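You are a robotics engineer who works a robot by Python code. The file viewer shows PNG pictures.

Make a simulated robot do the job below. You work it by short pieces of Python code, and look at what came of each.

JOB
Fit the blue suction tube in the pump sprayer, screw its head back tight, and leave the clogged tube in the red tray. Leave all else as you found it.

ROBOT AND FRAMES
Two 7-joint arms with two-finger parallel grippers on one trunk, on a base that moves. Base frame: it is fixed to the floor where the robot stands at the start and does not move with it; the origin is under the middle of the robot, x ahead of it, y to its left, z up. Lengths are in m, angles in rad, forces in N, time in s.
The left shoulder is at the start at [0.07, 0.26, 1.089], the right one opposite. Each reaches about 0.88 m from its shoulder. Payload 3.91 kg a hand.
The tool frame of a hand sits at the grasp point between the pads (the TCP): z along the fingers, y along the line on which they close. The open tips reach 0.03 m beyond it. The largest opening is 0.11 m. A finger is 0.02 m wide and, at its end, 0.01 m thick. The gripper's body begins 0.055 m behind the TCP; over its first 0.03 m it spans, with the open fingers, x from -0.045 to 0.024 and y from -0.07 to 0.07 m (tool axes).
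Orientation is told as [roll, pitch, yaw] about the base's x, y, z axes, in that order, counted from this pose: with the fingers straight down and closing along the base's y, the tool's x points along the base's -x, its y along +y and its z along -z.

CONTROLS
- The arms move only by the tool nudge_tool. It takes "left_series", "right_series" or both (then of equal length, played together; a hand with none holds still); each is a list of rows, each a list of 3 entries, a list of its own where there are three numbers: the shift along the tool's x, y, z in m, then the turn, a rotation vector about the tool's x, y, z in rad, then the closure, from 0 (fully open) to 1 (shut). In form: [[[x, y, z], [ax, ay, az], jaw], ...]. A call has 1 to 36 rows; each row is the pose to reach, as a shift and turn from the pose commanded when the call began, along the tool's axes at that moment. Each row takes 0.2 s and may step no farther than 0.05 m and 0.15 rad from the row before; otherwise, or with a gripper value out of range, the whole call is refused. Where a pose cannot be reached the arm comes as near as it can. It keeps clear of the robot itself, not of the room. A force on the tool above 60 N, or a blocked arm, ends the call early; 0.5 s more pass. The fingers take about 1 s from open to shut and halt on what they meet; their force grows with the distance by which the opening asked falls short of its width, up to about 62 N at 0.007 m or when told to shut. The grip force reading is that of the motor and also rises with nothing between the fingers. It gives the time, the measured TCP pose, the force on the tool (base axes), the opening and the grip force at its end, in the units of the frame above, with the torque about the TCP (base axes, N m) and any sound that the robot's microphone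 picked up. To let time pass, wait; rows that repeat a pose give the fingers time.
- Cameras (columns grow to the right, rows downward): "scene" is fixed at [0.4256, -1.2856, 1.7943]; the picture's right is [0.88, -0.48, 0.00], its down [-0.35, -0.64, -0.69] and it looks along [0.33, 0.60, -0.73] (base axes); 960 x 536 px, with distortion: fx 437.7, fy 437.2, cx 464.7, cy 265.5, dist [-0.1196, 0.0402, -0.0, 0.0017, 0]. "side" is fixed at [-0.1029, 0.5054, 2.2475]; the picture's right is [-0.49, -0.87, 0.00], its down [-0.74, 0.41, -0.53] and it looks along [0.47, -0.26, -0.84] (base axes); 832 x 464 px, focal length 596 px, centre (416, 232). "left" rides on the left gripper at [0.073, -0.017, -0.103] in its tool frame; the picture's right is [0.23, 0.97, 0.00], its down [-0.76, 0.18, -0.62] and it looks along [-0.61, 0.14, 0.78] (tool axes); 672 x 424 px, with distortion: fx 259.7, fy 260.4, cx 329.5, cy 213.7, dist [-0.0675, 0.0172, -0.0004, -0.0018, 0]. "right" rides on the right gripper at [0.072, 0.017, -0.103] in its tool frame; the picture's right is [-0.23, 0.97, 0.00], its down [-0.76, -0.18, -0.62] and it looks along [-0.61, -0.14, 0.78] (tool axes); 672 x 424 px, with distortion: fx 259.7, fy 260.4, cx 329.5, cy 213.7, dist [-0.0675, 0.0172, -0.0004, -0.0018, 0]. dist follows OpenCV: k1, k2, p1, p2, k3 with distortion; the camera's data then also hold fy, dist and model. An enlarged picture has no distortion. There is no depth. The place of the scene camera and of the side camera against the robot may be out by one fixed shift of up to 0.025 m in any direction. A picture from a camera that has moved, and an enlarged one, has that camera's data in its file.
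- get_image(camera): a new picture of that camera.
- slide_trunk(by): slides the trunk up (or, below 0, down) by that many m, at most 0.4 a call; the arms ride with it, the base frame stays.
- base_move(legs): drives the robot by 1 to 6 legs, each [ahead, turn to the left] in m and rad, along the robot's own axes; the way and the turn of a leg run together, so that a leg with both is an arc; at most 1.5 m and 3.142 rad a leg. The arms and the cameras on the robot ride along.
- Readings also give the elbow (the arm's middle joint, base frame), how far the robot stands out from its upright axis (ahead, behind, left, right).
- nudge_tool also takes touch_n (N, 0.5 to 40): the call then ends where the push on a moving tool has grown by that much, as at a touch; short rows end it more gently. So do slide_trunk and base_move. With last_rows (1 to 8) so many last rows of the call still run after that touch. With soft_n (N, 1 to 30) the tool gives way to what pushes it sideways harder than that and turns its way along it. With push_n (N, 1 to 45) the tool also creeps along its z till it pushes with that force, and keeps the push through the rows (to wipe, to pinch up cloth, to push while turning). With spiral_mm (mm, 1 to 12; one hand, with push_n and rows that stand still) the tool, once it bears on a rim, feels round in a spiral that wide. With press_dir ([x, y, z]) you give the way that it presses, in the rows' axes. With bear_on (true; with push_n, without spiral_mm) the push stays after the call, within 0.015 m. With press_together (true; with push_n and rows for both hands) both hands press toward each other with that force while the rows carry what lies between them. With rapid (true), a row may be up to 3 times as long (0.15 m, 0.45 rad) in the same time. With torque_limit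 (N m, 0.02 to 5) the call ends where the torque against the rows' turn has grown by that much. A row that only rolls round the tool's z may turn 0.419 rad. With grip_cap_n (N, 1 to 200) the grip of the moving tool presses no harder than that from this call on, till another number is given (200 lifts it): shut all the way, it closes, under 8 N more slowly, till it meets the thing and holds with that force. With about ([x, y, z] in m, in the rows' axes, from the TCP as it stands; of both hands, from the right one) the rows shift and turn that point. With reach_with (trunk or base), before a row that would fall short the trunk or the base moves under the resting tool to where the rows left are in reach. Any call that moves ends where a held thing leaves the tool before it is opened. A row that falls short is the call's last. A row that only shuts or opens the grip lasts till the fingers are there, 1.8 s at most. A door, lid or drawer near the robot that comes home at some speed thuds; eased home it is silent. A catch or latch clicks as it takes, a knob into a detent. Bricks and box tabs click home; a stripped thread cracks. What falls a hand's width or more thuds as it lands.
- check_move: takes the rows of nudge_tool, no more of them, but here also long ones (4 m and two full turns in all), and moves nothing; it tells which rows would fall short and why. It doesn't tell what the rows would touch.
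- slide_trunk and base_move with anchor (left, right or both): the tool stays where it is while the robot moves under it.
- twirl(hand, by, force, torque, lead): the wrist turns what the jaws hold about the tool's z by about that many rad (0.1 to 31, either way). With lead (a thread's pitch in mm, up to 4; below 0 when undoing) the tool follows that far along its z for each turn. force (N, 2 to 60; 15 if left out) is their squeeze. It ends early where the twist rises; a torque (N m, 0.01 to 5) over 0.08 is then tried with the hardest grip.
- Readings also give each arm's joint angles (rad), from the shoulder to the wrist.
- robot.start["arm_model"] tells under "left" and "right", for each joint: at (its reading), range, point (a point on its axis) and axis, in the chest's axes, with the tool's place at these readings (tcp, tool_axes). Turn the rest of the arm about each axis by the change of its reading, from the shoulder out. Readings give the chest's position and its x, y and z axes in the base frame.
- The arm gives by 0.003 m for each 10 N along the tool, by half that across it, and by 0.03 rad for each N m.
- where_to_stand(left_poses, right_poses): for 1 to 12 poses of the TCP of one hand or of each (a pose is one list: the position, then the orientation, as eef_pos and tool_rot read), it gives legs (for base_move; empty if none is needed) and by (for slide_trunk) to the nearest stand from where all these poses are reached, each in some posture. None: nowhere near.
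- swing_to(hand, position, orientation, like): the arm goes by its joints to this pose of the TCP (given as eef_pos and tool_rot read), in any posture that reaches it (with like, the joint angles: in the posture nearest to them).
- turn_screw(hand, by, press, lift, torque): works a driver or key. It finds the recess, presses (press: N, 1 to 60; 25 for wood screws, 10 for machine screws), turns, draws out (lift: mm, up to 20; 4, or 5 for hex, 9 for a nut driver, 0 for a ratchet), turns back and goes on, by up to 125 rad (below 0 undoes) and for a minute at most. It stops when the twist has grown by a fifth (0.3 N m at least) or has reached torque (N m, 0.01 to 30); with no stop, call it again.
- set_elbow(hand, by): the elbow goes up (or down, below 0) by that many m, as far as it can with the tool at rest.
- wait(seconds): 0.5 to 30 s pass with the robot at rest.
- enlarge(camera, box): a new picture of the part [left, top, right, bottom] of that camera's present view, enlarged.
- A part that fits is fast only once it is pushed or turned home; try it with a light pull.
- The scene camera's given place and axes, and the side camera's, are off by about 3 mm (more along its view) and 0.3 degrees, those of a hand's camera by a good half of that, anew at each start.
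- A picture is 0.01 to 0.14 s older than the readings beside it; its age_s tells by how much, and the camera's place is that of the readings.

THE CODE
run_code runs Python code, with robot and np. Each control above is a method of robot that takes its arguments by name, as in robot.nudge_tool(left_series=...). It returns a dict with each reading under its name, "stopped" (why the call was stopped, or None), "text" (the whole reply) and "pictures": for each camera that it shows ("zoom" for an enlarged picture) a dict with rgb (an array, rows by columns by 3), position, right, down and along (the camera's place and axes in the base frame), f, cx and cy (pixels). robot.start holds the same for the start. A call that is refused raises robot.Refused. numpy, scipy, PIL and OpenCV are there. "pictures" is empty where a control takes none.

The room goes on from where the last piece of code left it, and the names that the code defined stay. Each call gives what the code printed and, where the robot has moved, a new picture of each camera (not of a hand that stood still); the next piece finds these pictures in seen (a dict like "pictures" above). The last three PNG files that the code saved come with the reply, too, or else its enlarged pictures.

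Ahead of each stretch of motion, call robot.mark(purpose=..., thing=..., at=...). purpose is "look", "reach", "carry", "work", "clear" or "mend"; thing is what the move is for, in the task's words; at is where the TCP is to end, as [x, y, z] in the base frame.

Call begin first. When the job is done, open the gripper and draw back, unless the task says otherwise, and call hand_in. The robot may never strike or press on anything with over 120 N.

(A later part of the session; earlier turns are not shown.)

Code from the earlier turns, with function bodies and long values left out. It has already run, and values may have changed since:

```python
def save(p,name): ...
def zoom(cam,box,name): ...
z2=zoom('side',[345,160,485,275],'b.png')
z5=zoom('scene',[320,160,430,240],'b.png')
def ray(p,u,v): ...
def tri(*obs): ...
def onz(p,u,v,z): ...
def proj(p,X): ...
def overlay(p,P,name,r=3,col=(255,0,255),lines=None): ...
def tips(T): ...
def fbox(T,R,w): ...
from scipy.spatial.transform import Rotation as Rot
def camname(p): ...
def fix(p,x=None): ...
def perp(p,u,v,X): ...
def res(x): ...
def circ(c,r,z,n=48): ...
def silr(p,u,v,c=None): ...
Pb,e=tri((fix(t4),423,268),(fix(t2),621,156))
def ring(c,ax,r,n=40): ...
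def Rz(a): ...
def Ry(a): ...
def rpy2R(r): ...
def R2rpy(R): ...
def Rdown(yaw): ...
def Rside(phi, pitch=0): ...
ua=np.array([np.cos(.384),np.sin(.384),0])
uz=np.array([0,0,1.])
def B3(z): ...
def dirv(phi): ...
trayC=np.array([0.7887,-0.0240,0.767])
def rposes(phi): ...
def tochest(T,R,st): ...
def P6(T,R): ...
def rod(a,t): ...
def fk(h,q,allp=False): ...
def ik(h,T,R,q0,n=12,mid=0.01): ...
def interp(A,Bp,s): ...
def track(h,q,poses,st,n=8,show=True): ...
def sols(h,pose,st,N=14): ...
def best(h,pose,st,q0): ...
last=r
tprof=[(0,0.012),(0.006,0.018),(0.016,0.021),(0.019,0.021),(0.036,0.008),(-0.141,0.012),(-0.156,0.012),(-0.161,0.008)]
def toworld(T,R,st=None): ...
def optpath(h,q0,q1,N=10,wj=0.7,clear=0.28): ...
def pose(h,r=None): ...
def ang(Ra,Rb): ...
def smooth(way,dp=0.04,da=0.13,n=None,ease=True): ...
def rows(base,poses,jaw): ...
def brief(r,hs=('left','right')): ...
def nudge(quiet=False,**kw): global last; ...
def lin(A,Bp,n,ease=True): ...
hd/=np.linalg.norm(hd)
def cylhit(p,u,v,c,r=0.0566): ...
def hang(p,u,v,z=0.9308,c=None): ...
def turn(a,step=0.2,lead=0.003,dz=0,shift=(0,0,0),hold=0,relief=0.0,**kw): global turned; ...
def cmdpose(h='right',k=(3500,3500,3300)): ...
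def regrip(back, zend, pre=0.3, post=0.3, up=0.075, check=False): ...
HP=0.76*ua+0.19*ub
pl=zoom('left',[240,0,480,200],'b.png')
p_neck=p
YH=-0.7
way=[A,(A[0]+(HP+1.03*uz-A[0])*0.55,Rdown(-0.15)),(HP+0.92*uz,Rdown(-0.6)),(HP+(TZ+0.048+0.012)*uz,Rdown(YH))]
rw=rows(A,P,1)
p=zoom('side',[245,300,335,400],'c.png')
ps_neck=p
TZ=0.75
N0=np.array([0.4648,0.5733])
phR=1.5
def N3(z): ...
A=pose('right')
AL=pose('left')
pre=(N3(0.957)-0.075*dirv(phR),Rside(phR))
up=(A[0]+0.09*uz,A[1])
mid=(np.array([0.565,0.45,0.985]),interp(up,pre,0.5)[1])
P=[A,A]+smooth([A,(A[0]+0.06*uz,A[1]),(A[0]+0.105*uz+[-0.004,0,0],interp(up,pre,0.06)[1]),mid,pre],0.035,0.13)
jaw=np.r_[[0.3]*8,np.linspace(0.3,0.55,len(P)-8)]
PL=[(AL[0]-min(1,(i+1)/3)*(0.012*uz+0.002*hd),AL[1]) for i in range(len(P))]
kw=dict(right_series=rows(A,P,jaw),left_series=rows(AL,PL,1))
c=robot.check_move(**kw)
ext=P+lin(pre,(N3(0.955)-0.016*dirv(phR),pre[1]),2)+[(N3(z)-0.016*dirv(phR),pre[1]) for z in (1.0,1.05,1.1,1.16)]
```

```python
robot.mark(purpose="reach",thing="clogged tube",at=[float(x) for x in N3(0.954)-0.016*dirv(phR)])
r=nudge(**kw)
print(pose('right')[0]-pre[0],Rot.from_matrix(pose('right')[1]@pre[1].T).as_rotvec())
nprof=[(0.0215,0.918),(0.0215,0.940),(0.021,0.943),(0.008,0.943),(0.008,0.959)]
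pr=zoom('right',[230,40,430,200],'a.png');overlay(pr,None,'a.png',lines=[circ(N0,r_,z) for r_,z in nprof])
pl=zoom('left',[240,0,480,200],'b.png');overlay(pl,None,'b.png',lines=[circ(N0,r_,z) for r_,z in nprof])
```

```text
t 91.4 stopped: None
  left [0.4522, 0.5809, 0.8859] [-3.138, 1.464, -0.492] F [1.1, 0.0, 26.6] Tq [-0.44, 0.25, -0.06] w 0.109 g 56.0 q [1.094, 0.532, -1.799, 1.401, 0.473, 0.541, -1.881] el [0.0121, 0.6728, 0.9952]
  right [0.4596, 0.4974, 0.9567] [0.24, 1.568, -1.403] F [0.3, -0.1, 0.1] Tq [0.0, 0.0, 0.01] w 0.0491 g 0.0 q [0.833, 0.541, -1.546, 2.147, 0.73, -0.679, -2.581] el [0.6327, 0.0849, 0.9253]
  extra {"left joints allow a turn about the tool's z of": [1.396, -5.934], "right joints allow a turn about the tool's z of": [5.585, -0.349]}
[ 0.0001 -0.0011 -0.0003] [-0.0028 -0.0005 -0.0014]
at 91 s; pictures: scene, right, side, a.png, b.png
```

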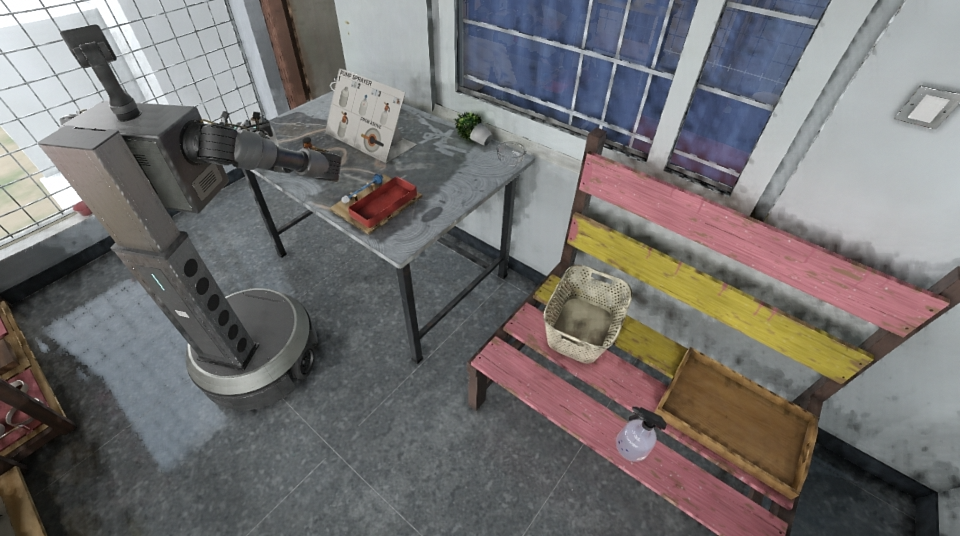

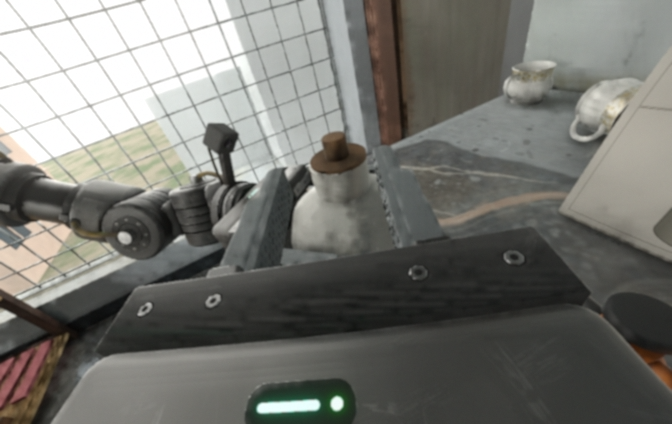

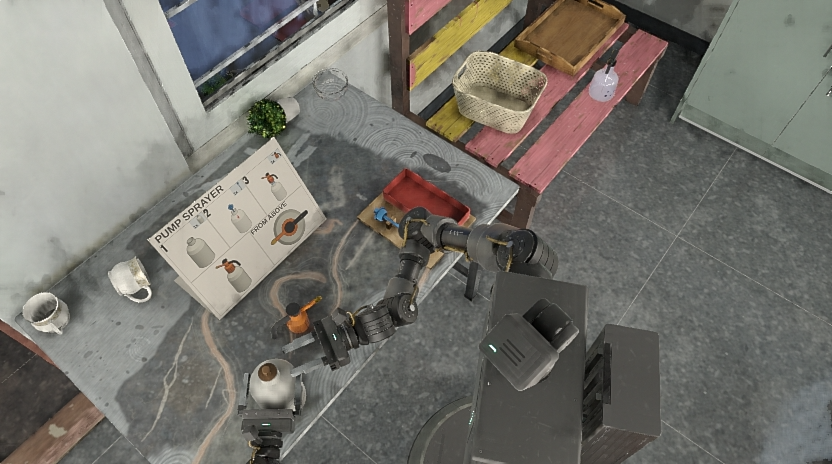

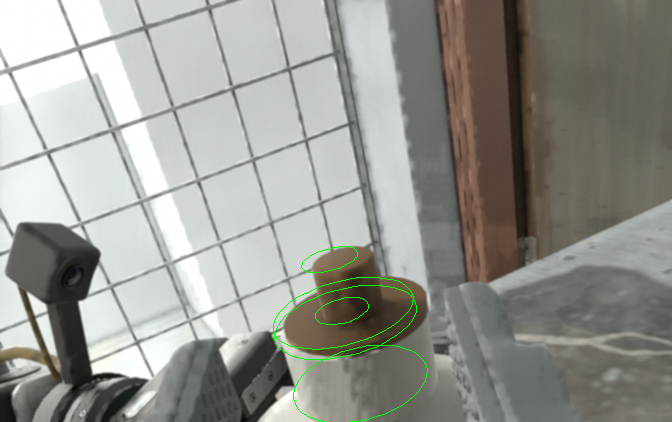

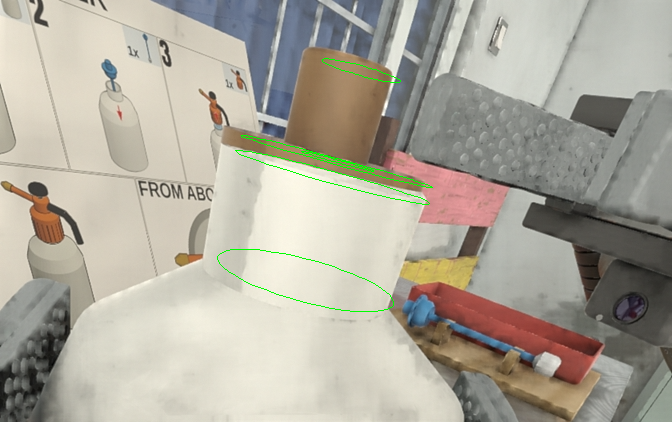

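```python
ps=zoom('side',[235,345,315,425],'c.png');overlay(fix(ps),None,'c.png',lines=[circ(N0,r_,z) for r_,z in nprof+[(0.0566,0.756),(0.0566,0.878)]]+fbox(*pose('right'),last['right_width'])+fbox(*pose('left'),last['left_width']))
pr=zoom('right',[290,115,390,195],'a.png')
overlay(pr,None,'a.png',lines=fbox(*pose('right'),last['right_width']))
print(last['chest position'],last['chest axes'])
```

```text
[0.0962, 0.1113, 1.1559] [[0.6476, 0.762, 0.0025], [-0.762, 0.6476, 0.0002], [-0.0015, -0.002, 1.0]]
at 91 s; pictures: c.png, a.png
```

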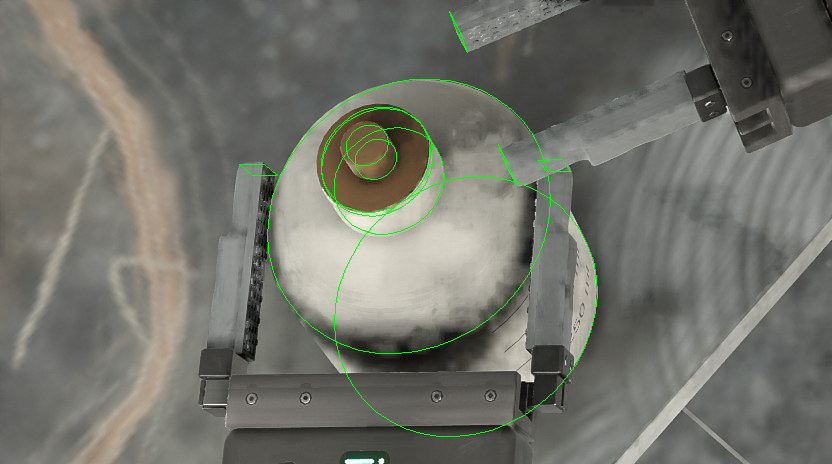

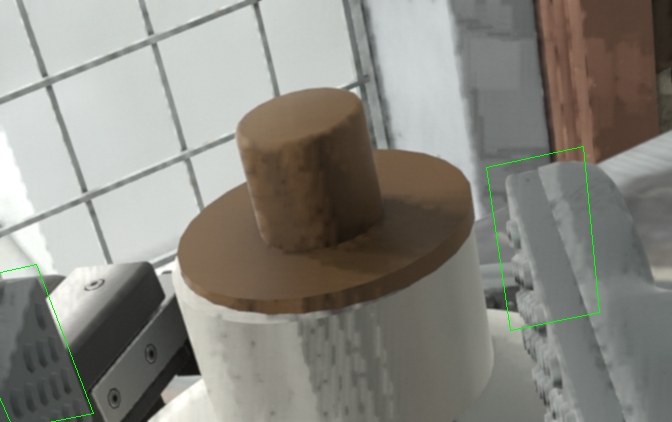

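```python
print(onz(pr,300,120,0.959),onz(fix(ps),363,144,0.959),tri((pr,300,120),(pl,347,57),(fix(ps),363,144)))
N0=np.array([0.4665,0.5744])
A=pose('right')
G=(N3(0.9548)-0.016*dirv(phR),Rside(phR))
r=nudge(right_series=rows(A,lin(A,G,5),[0.55,0.6,0.65,0.7,0.7]))
print(pose('right')[0]-G[0])
pr=zoom('right',[270,130,390,230],'a.png');overlay(pr,None,'a.png',lines=fbox(*pose('right'),last['right_width']))
pl=zoom('left',[240,0,480,200],'b.png')
ps=zoom('side',[245,350,305,400],'c.png')
```

```text
[0.4684 0.569  0.959 ] [0.4661 0.5746 0.959 ] (array([0.4675, 0.5747, 0.9586]), [0.0019, 0.0022, 0.0012])
t 92.8 stopped: None
  left [0.4522, 0.5809, 0.8859] [-3.138, 1.462, -0.493] F [0.0, -0.3, 27.2] Tq [-0.48, 0.22, 0.02] w 0.109 g 56.0 q [1.094, 0.532, -1.799, 1.401, 0.473, 0.539, -1.881] el [0.0121, 0.6728, 0.9952]
  right [0.4638, 0.5595, 0.9556] [-0.053, 1.567, -1.689] F [-0.3, -0.1, -0.4] Tq [-0.01, -0.03, 0.02] w 0.0333 g 0.0 q [0.915, 0.447, -1.522, 1.948, 0.593, -0.648, -2.405] el [0.6279, 0.1243, 0.9389]
  extra {"right joints allow a turn about the tool's z of": [5.934, -0.698]}
[-0.0016  0.0011  0.0008]
at 93 s; pictures: scene, right, side, a.png, b.png, c.png
```

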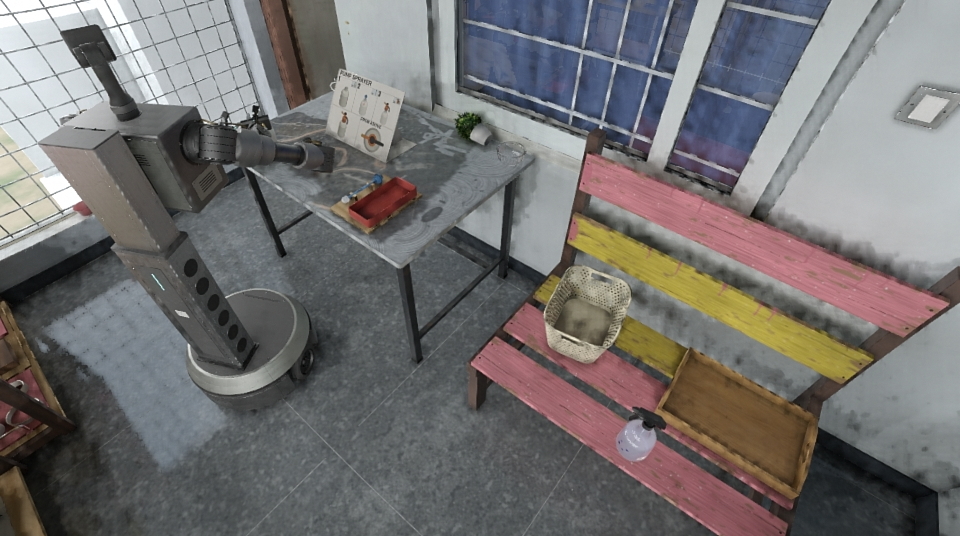

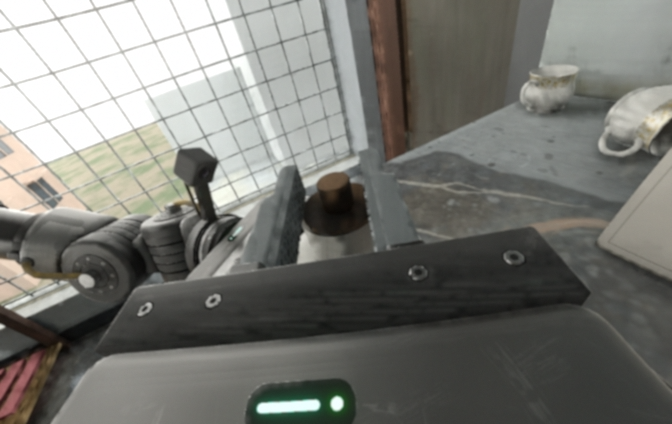

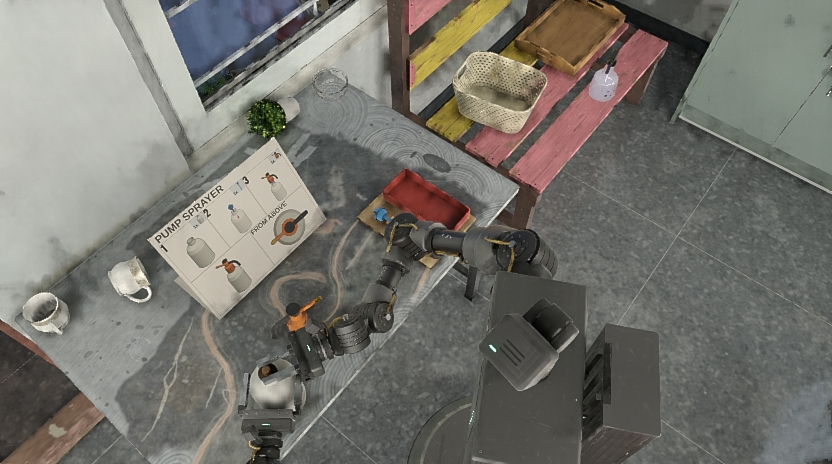

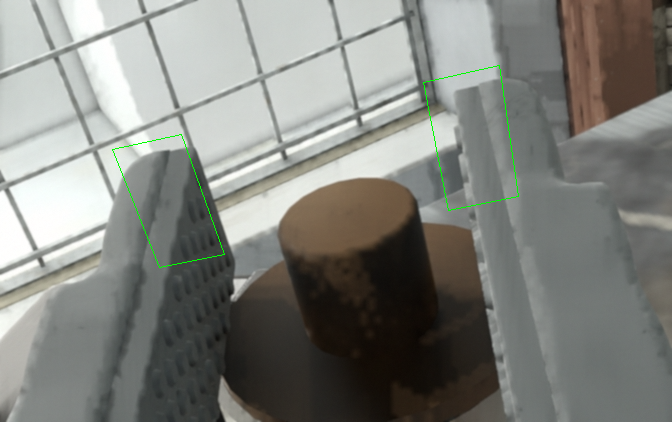

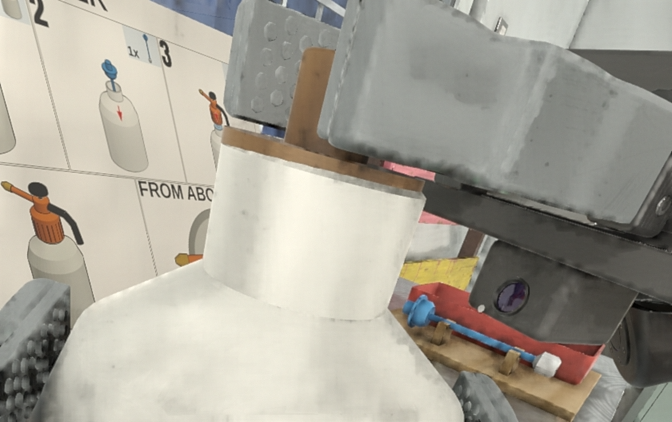

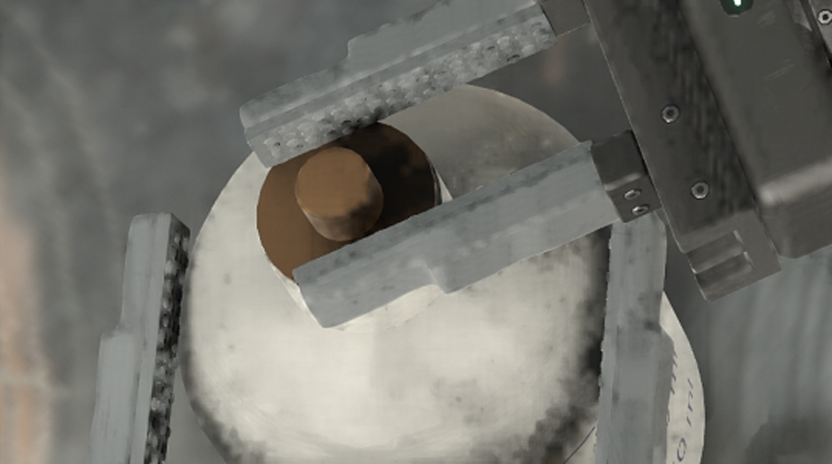

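```python
A=pose('right')
r=nudge(right_series=rows(A,[(A[0]+[0.001,0,-0.0005],A[1])]*2,1),grip_cap_n=50)
OLDG=pose('right');old_grip_pic=zoom('right',[270,130,390,230],'a.png')
robot.mark(purpose="work",thing="clogged tube",at=[float(x) for x in OLDG[0]+0.03*uz])
A=pose('right')
r=nudge(right_series=rows(A,[(A[0]+d*uz,A[1]) for d in (0.002,0.004,0.006)],1))
pl=zoom('left',[240,0,480,200],'c.png')
A=pose('right')
r=nudge(right_series=rows(A,[(A[0]+d*uz,A[1]) for d in np.arange(0.004,0.0241,0.004)],1),touch_n=25)
pl=zoom('left',[240,0,480,200],'b.png')
```

```text
t 94.0 stopped: None
  left [0.4522, 0.5809, 0.8859] [-3.138, 1.462, -0.493] F [-0.4, -0.4, 28.1] Tq [-0.49, 0.15, 0.02] w 0.109 g 56.1 q [1.094, 0.532, -1.799, 1.4, 0.473, 0.541, -1.881] el [0.0121, 0.6728, 0.9952]
  right [0.464, 0.5591, 0.9551] [0.223, 1.567, -1.413] F [0.2, -0.3, 0.5] Tq [0.01, 0.0, -0.01] w 0.0164 g 44.7 q [0.913, 0.447, -1.522, 1.946, 0.593, -0.648, -2.407] el [0.6248, 0.1259, 0.938]
  extra {"right joints allow a turn about the tool's z of": [5.934, -0.698]}
t 94.9 stopped: None
  left [0.4522, 0.5809, 0.8859] [-3.138, 1.462, -0.493] F [0.6, -0.3, 27.3] Tq [-0.45, 0.19, -0.01] w 0.109 g 56.2 q [1.094, 0.532, -1.799, 1.4, 0.473, 0.541, -1.881] el [0.0121, 0.6728, 0.9952]
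  right [0.466, 0.5592, 0.9597] [0.117, 1.564, -1.519] F [0.3, 0.6, 0.3] Tq [-0.02, 0.0, -0.01] w 0.0164 g 44.7 q [0.923, 0.45, -1.517, 1.957, 0.581, -0.663, -2.398] el [0.6297, 0.129, 0.9429]
  extra {"right joints allow a turn about the tool's z of": [5.934, -0.698]}
t 96.5 stopped: None
  left [0.4522, 0.5809, 0.8859] [-3.138, 1.462, -0.493] F [-0.2, -0.9, 27.4] Tq [-0.47, 0.14, 0.02] w 0.109 g 56.3 q [1.096, 0.532, -1.799, 1.403, 0.471, 0.538, -1.881] el [0.0089, 0.6744, 0.9899]
  right [0.4646, 0.5597, 0.9847] [0.155, 1.567, -1.481] F [-0.9, 0.4, -0.8] Tq [-0.02, 0.03, 0.04] w 0.0164 g 44.6 q [0.974, 0.457, -1.51, 2.002, 0.555, -0.726, -2.368] el [0.6376, 0.1335, 0.9569]
  extra {"right joints allow a turn about the tool's z of": [5.76, -0.698]}
at 97 s; pictures: scene, right, side, a.png, c.png, b.png
```

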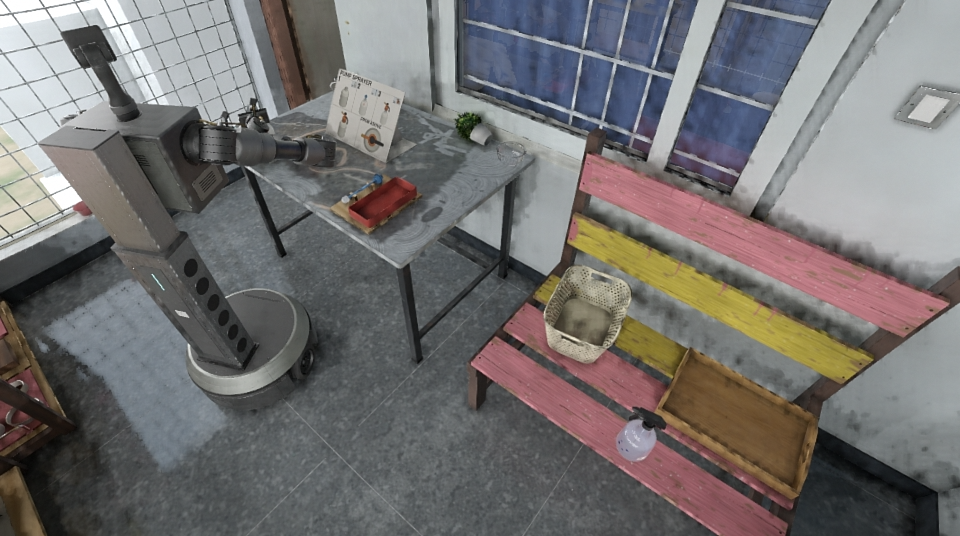

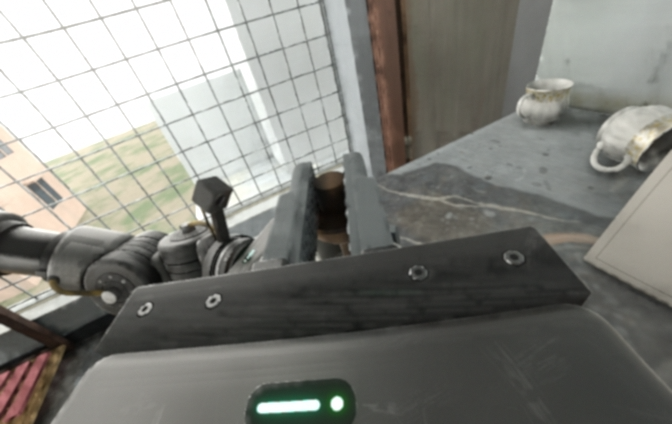

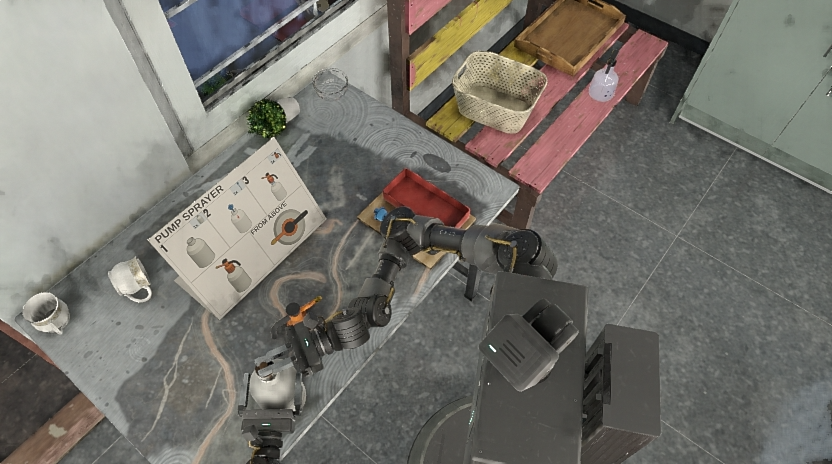

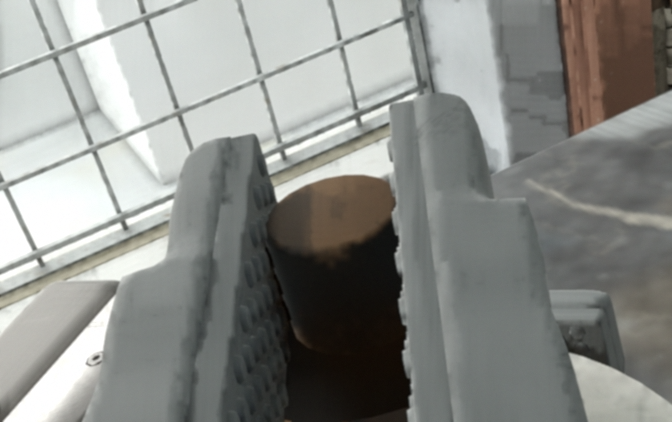

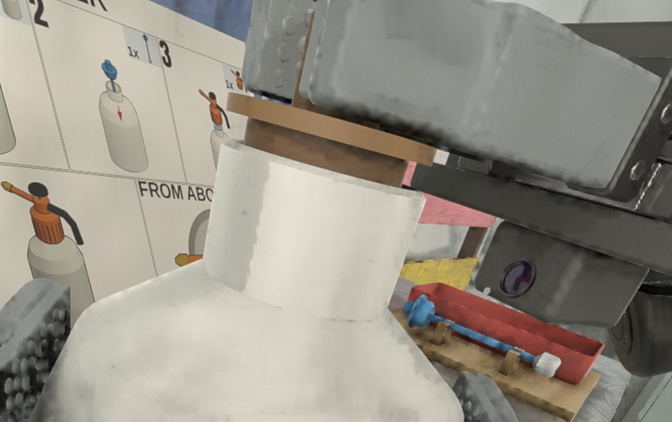

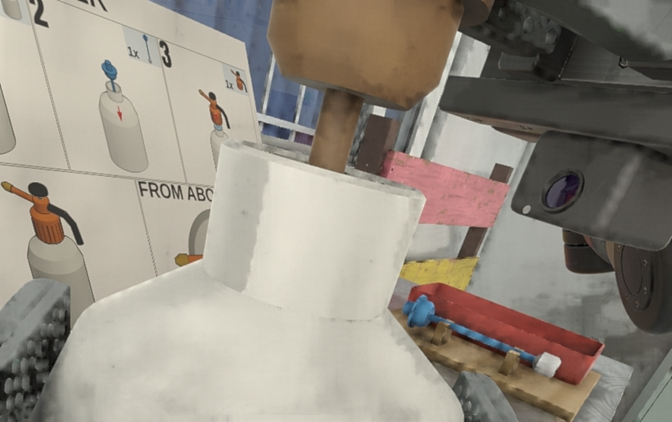

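```python
TG=(np.r_[(trayC+0.091*ua)[:2],0.802],Rside(.384,np.pi/2-0.05))
robot.mark(purpose="carry",thing="clogged tube",at=[float(x) for x in TG[0]])
A=pose('right')
r=nudge(right_series=rows(A,lin(A,(np.r_[A[0][:2],1.147],A[1]),9),1))
OUT=pose('right');pl_out=zoom('left',[240,0,480,200],'b.png');ps_out=zoom('side',[225,325,325,410],'c.png')
A=pose('right')
above=(TG[0]+0.085*uz,TG[1])
way=[A,(A[0]+[0.05,-0.04,0.012],interp(A,above,0.07)[1]),(np.array([0.72,0.32,1.07]),interp(A,above,0.5)[1]),above,(TG[0]+0.035*uz,TG[1])]
P=smooth(way,0.04,0.12)
for T,R in P: print(T,T+R@[-0.192,0,0.016])
print(robot.check_move(right_series=rows(A,P+[TG],1))['text'])
```

```text
t 98.7 stopped: None
  left [0.4522, 0.5809, 0.8859] [-3.137, 1.462, -0.493] F [-0.2, -0.4, 26.3] Tq [-0.5, 0.15, -0.03] w 0.109 g 56.4 q [1.094, 0.532, -1.799, 1.401, 0.473, 0.541, -1.881] el [0.0089, 0.6744, 0.9899]
  right [0.467, 0.5584, 1.1468] [0.87, 1.568, -0.769] F [-0.5, 0.2, -0.9] Tq [0.01, -0.03, 0.02] w 0.0164 g 44.0 q [1.382, 0.496, -1.356, 2.14, -0.087, -0.993, -1.7] el [0.6779, 0.1615, 1.0962]
  extra {"right joints allow a turn about the tool's z of": [5.236, -1.396]}
[0.482  0.5468 1.1519] [0.4801 0.5573 0.9595]
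[0.5122 0.5225 1.1586] [0.5028 0.5229 0.9662]
[0.5419 0.497  1.1569] [0.5241 0.4864 0.9653]
[0.5713 0.4718 1.1502] [0.544  0.4502 0.9607]
[0.6    0.4468 1.1401] [0.5624 0.4142 0.954 ]
[0.6276 0.4219 1.1275] [0.5789 0.3786 0.9462]
[0.6541 0.3965 1.1132] [0.5934 0.343  0.9383]
[0.6792 0.3704 1.0979] [0.6058 0.3073 0.9312]
[0.7026 0.3432 1.0823] [0.6158 0.2714 0.926 ]
[0.7229 0.3158 1.0679] [0.6226 0.2369 0.9236]
[0.7421 0.2853 1.0546] [0.6289 0.201  0.9235]
[0.7605 0.2528 1.0421] [0.6357 0.1653 0.9243]
[0.7779 0.2197 1.03  ] [0.6428 0.1307 0.9254]
[0.7945 0.1863 1.0177] [0.6504 0.0971 0.9261]
[0.8105 0.1528 1.0048] [0.6583 0.0648 0.926 ]
[0.8259 0.1194 0.9907] [0.6666 0.0336 0.9243]
[0.8405 0.0867 0.9746] [0.6752 0.0039 0.9203]
[0.8541 0.0553 0.9553] [ 0.6837 -0.0237  0.9123]
[0.8659 0.0275 0.9303] [ 0.6915 -0.0474  0.8974]
[0.8728 0.0108 0.8959] [ 0.6959 -0.061   0.8698]
[0.8731 0.0101 0.8567] [ 0.696  -0.0614  0.8312]
[0.8731 0.0101 0.837 ] [ 0.696  -0.0614  0.8114]
every row is in reach
at 99 s; pictures: scene, right, side, b.png, c.png
```

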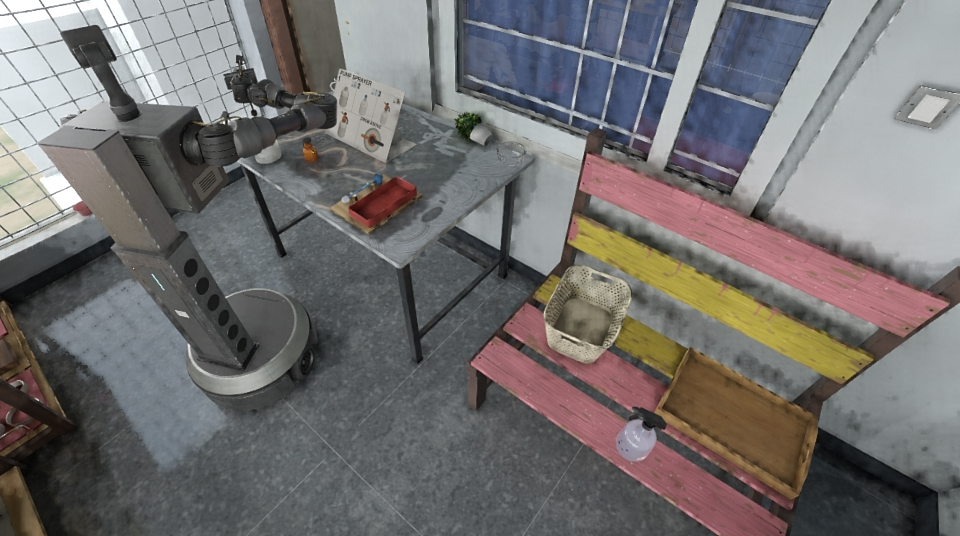

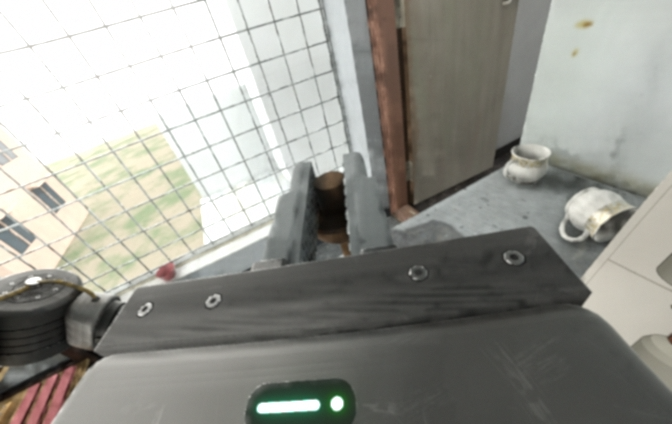

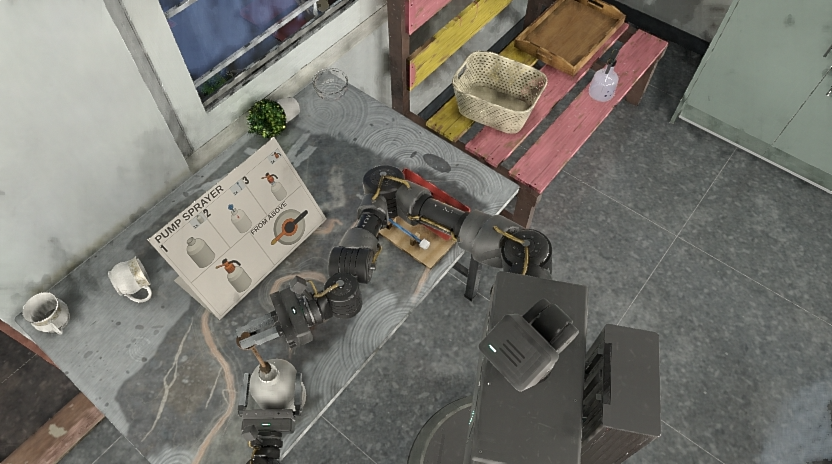

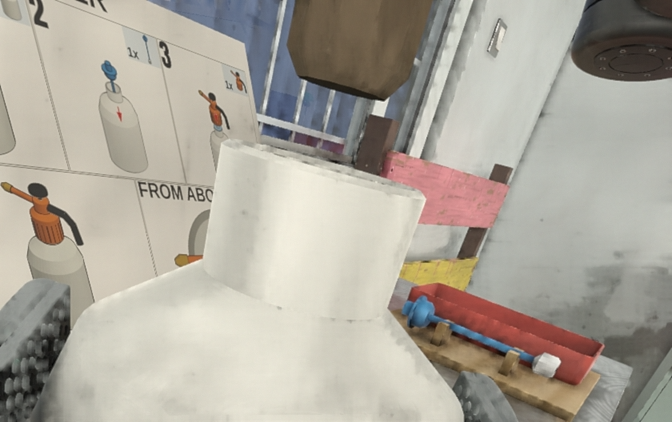

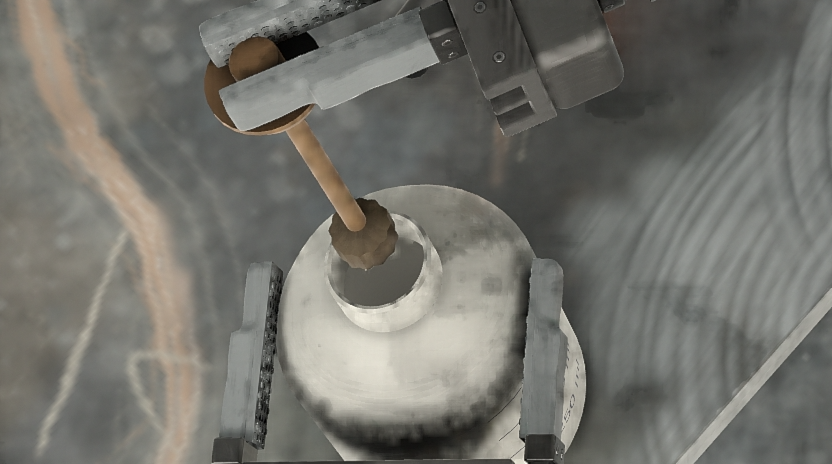

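```python
r=nudge(right_series=rows(A,P,1))
print(pose('right')[0]-P[-1][0])
p=zoom('scene',[335,160,430,235],'a.png');ps=zoom('side',[355,150,485,275],'b.png')
```

```text
t 103.6 stopped: None
  left [0.4521, 0.5809, 0.8859] [-3.137, 1.462, -0.491] F [1.0, -0.1, 26.8] Tq [-0.46, 0.21, -0.04] w 0.109 g 56.2 q [1.094, 0.532, -1.799, 1.401, 0.473, 0.539, -1.881] el [0.0128, 0.6707, 0.9908]
  right [0.8712, 0.0106, 0.8361] [-0.004, 0.05, -2.758] F [-0.2, -0.7, -0.3] Tq [-0.02, -0.01, 0.01] w 0.0164 g 44.9 q [1.85, 1.318, -2.183, 1.396, -1.204, 0.101, -1.005] el [0.6913, -0.1423, 1.1711]
  extra {"right joints allow a turn about the tool's z of": [4.014, -1.92]}
[-0.0019  0.0005 -0.0009]
at 104 s; pictures: scene, right, side, a.png, b.png
```

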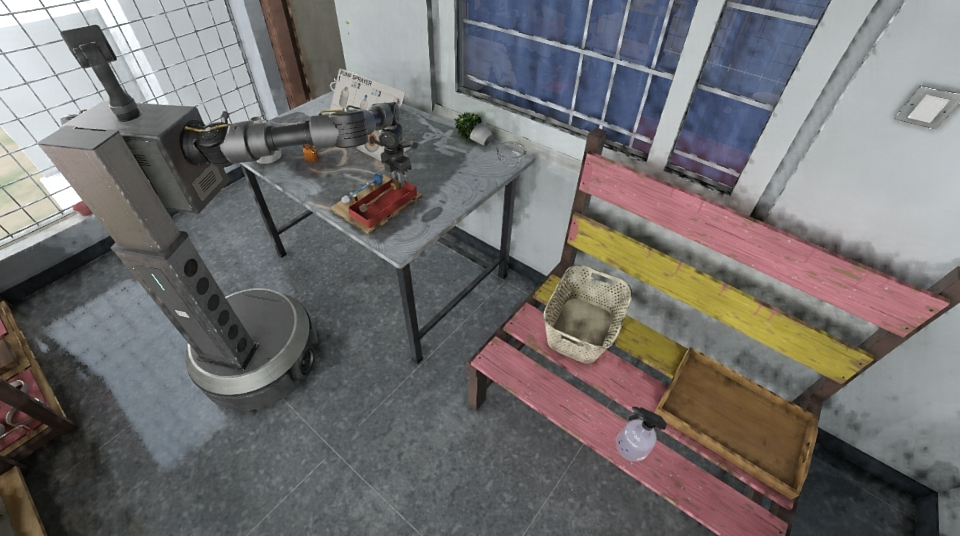

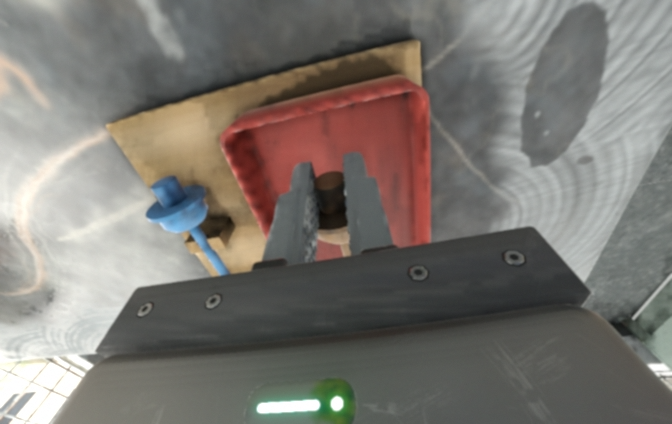

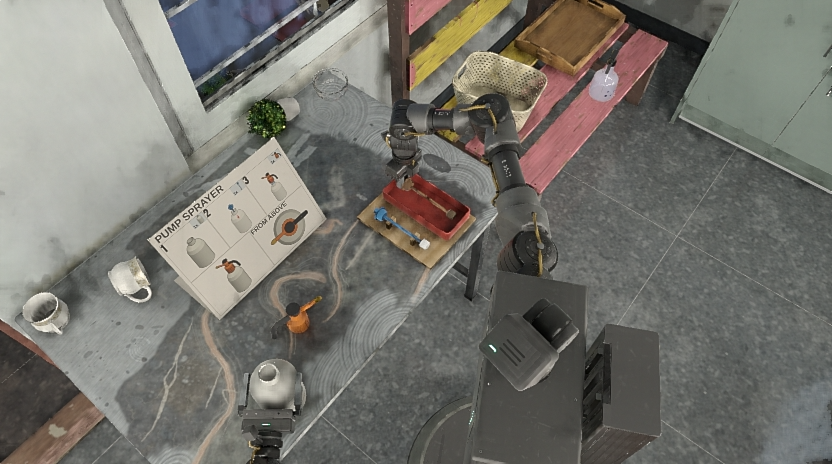

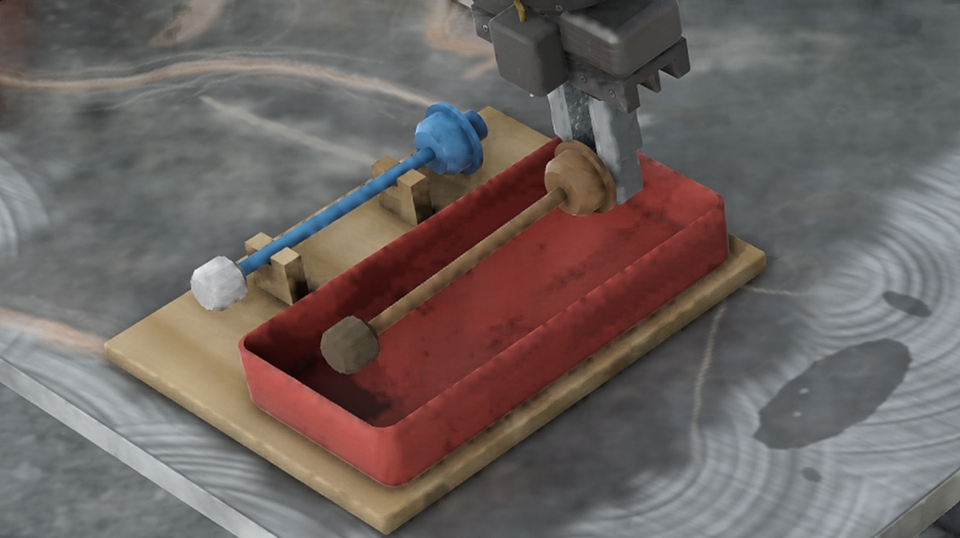

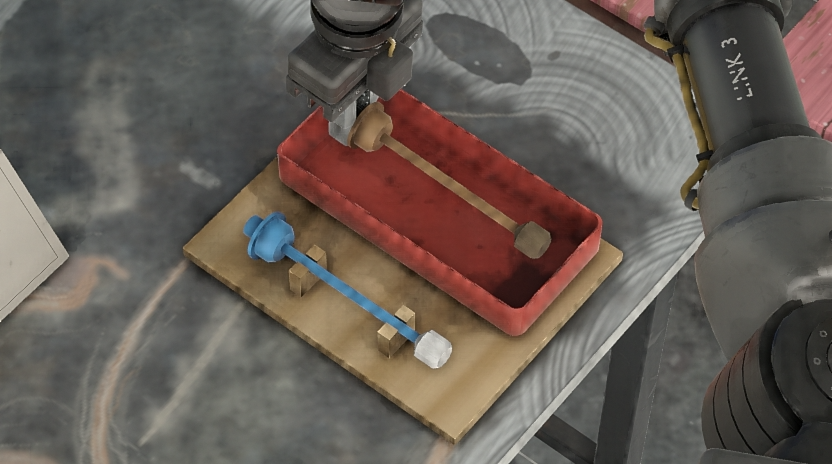

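```python
T,R=pose('right')
for nm,a,b in (('plugbase',(560,195),(385,141)),('filter',(350,344),(532,240))):
    X,e=tri((fix(p),*a),(fix(ps),*b));print(nm,X,e,'in tool',R.T@(X-T))
print('tray floor corner',tri((fix(z5),635,172),(fix(z2),380,68)))
pr=zoom('right',[120,150,260,280],'c.png');overlay(pr,None,'c.png',lines=[ring(Pb+ua*s,ua,r_) for s,r_ in tprof[:5]])
A=pose('right')
r=nudge(right_series=rows(A,[(A[0]+(np.r_[TG[0][:2],0.8035]-A[0])*s,A[1]) for s in (0.15,0.4,0.65,0.82,0.93,1)],1))
p=zoom('scene',[335,160,430,235],'a.png')
```

```text
plugbase [ 0.8386 -0.0029  0.82  ] [0.0011, 0.0011] in tool [-0.0361  0.0003  0.0143]
filter [ 0.7018 -0.0584  0.8138] [0.0004, 0.0004] in tool [-0.1838  0.0007  0.0131]
tray floor corner (array([ 0.8643, -0.0044,  0.8295]), [0.0092, 0.0092])
t 105.1 stopped: None
  left [0.4521, 0.5809, 0.8859] [-3.137, 1.462, -0.491] F [0.8, -0.4, 27.0] Tq [-0.46, 0.21, -0.06] w 0.109 g 56.1 q [1.094, 0.532, -1.799, 1.401, 0.473, 0.539, -1.881] el [0.0128, 0.6707, 0.9908]
  right [0.8723, 0.0108, 0.8043] [-0.001, 0.048, -2.757] F [0.5, -0.4, 0.0] Tq [0.0, 0.01, 0.0] w 0.0164 g 44.6 q [1.752, 1.295, -2.19, 1.361, -1.103, 0.113, -1.002] el [0.6949, -0.1338, 1.1619]
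  extra {"right joints allow a turn about the tool's z of": [4.014, -2.094]}
at 105 s; pictures: scene, right, side, c.png, a.png
```

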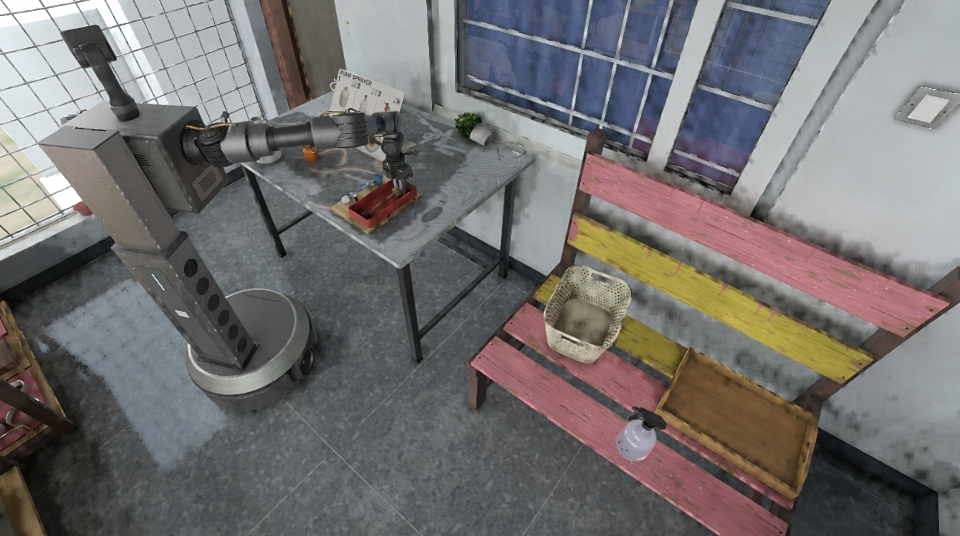

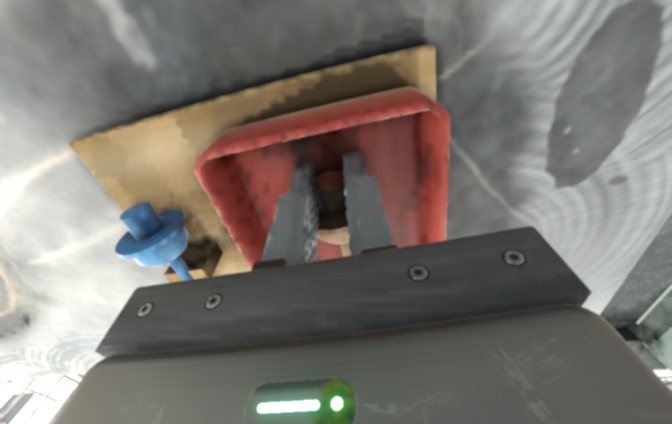

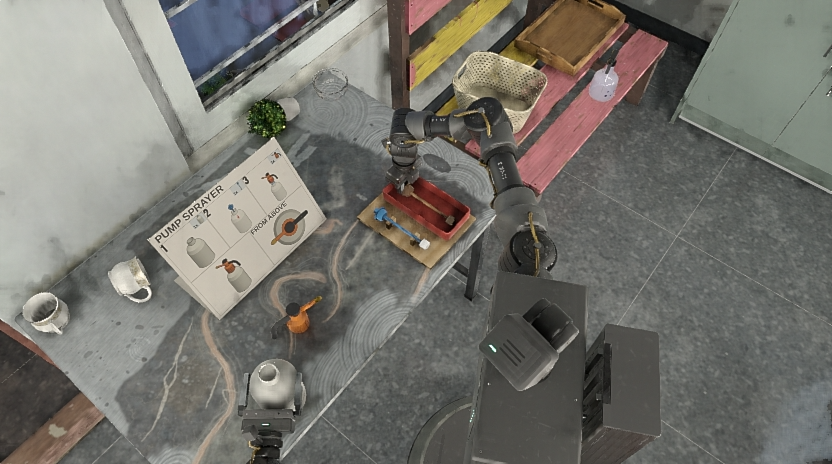

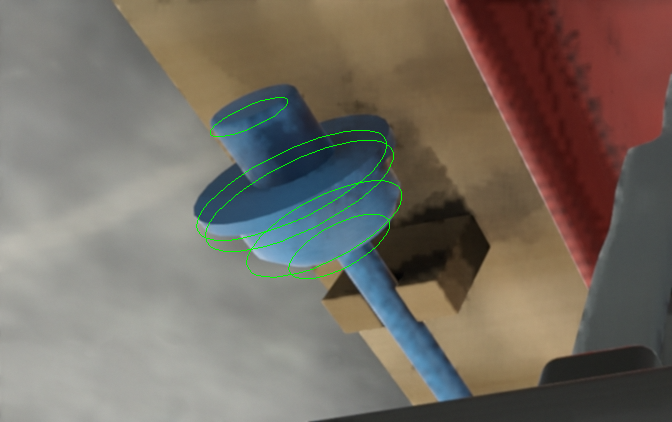

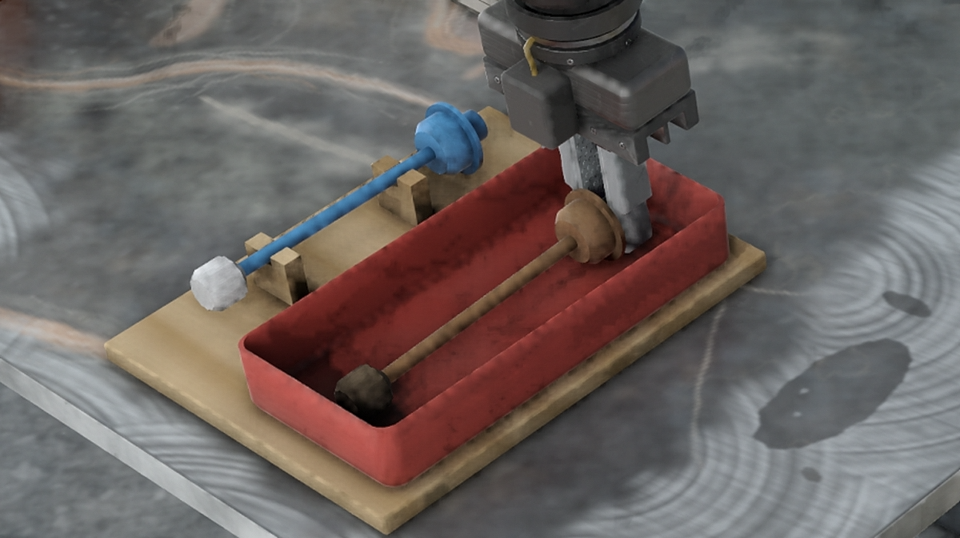

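```python
A=pose('right')
low=(A[0]-0.0025*uz,A[1])
r=nudge(right_series=rows(A,[low,low,low],[1,0.64,0.64]))
BG=(Pb+0.0345*ua+0.0145*uz,Rside(.384,np.pi/2))
robot.mark(purpose="reach",thing="blue suction tube",at=[float(x) for x in BG[0]])
A=pose('right')
preB=(BG[0]+0.03*uz+0.003*ua,BG[1])
P=smooth([A,(A[0]+0.045*uz+0.002*ua,A[1]),((A[0]+preB[0])/2*[1,1,0]+0.878*uz,interp(A,preB,.5)[1]),(preB[0]+0.018*uz,preB[1]),preB],0.028,0.1)
r=nudge(right_series=rows(A,P,0.64))
print(pose('right')[0]-preB[0])
pr=zoom('right',[260,90,400,230],'c.png');overlay(pr,None,'c.png',lines=[ring(Pb+ua*s,ua,r_) for s,r_ in tprof[:5]])
p=zoom('scene',[335,160,430,235],'a.png');ps=zoom('side',[360,185,420,235],'b.png')
overlay(fix(ps),None,'b.png',lines=fbox(*pose('right'),last['right_width']));overlay(fix(p),None,'a.png',lines=fbox(*pose('right'),last['right_width']))
```

```text
t 106.2 stopped: None
  left [0.4521, 0.5809, 0.8859] [-3.137, 1.462, -0.491] F [-0.7, 1.0, 27.2] Tq [-0.46, 0.15, -0.04] w 0.109 g 55.6 q [1.094, 0.532, -1.799, 1.401, 0.473, 0.539, -1.881] el [0.0128, 0.6707, 0.9908]
  right [0.8724, 0.0101, 0.801] [-0.005, 0.049, -2.758] F [0.1, 0.2, 0.8] Tq [-0.01, 0.05, 0.03] w 0.0395 g 0.1 q [1.744, 1.297, -2.19, 1.365, -1.093, 0.11, -1.0] el [0.6927, -0.137, 1.1592]
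  extra {'left_mean force': [-0.38, 0.11, 27.49], 'right_mean force': [0.29, 0.0, 0.16], "right joints allow a turn about the tool's z of": [4.014, -2.094]}
t 108.4 stopped: None
  left [0.4521, 0.5809, 0.8859] [-3.137, 1.462, -0.491] F [-0.8, 0.4, 27.6] Tq [-0.51, 0.17, 0.06] w 0.109 g 56.2 q [1.094, 0.532, -1.799, 1.401, 0.473, 0.541, -1.881] el [0.0105, 0.6708, 0.992]
  right [0.8388, 0.1221, 0.8359] [0.005, -0.001, -2.761] F [0.1, 0.3, -0.3] Tq [0.02, 0.01, 0.0] w 0.0395 g 0.1 q [1.733, 1.098, -2.061, 1.431, -1.246, 0.117, -0.752] el [0.7158, -0.061, 1.1743]
  extra {"right joints allow a turn about the tool's z of": [3.84, -2.269]}
[0.0003 0.0005 0.0003]
at 108 s; pictures: scene, right, side, c.png, b.png, a.png
```

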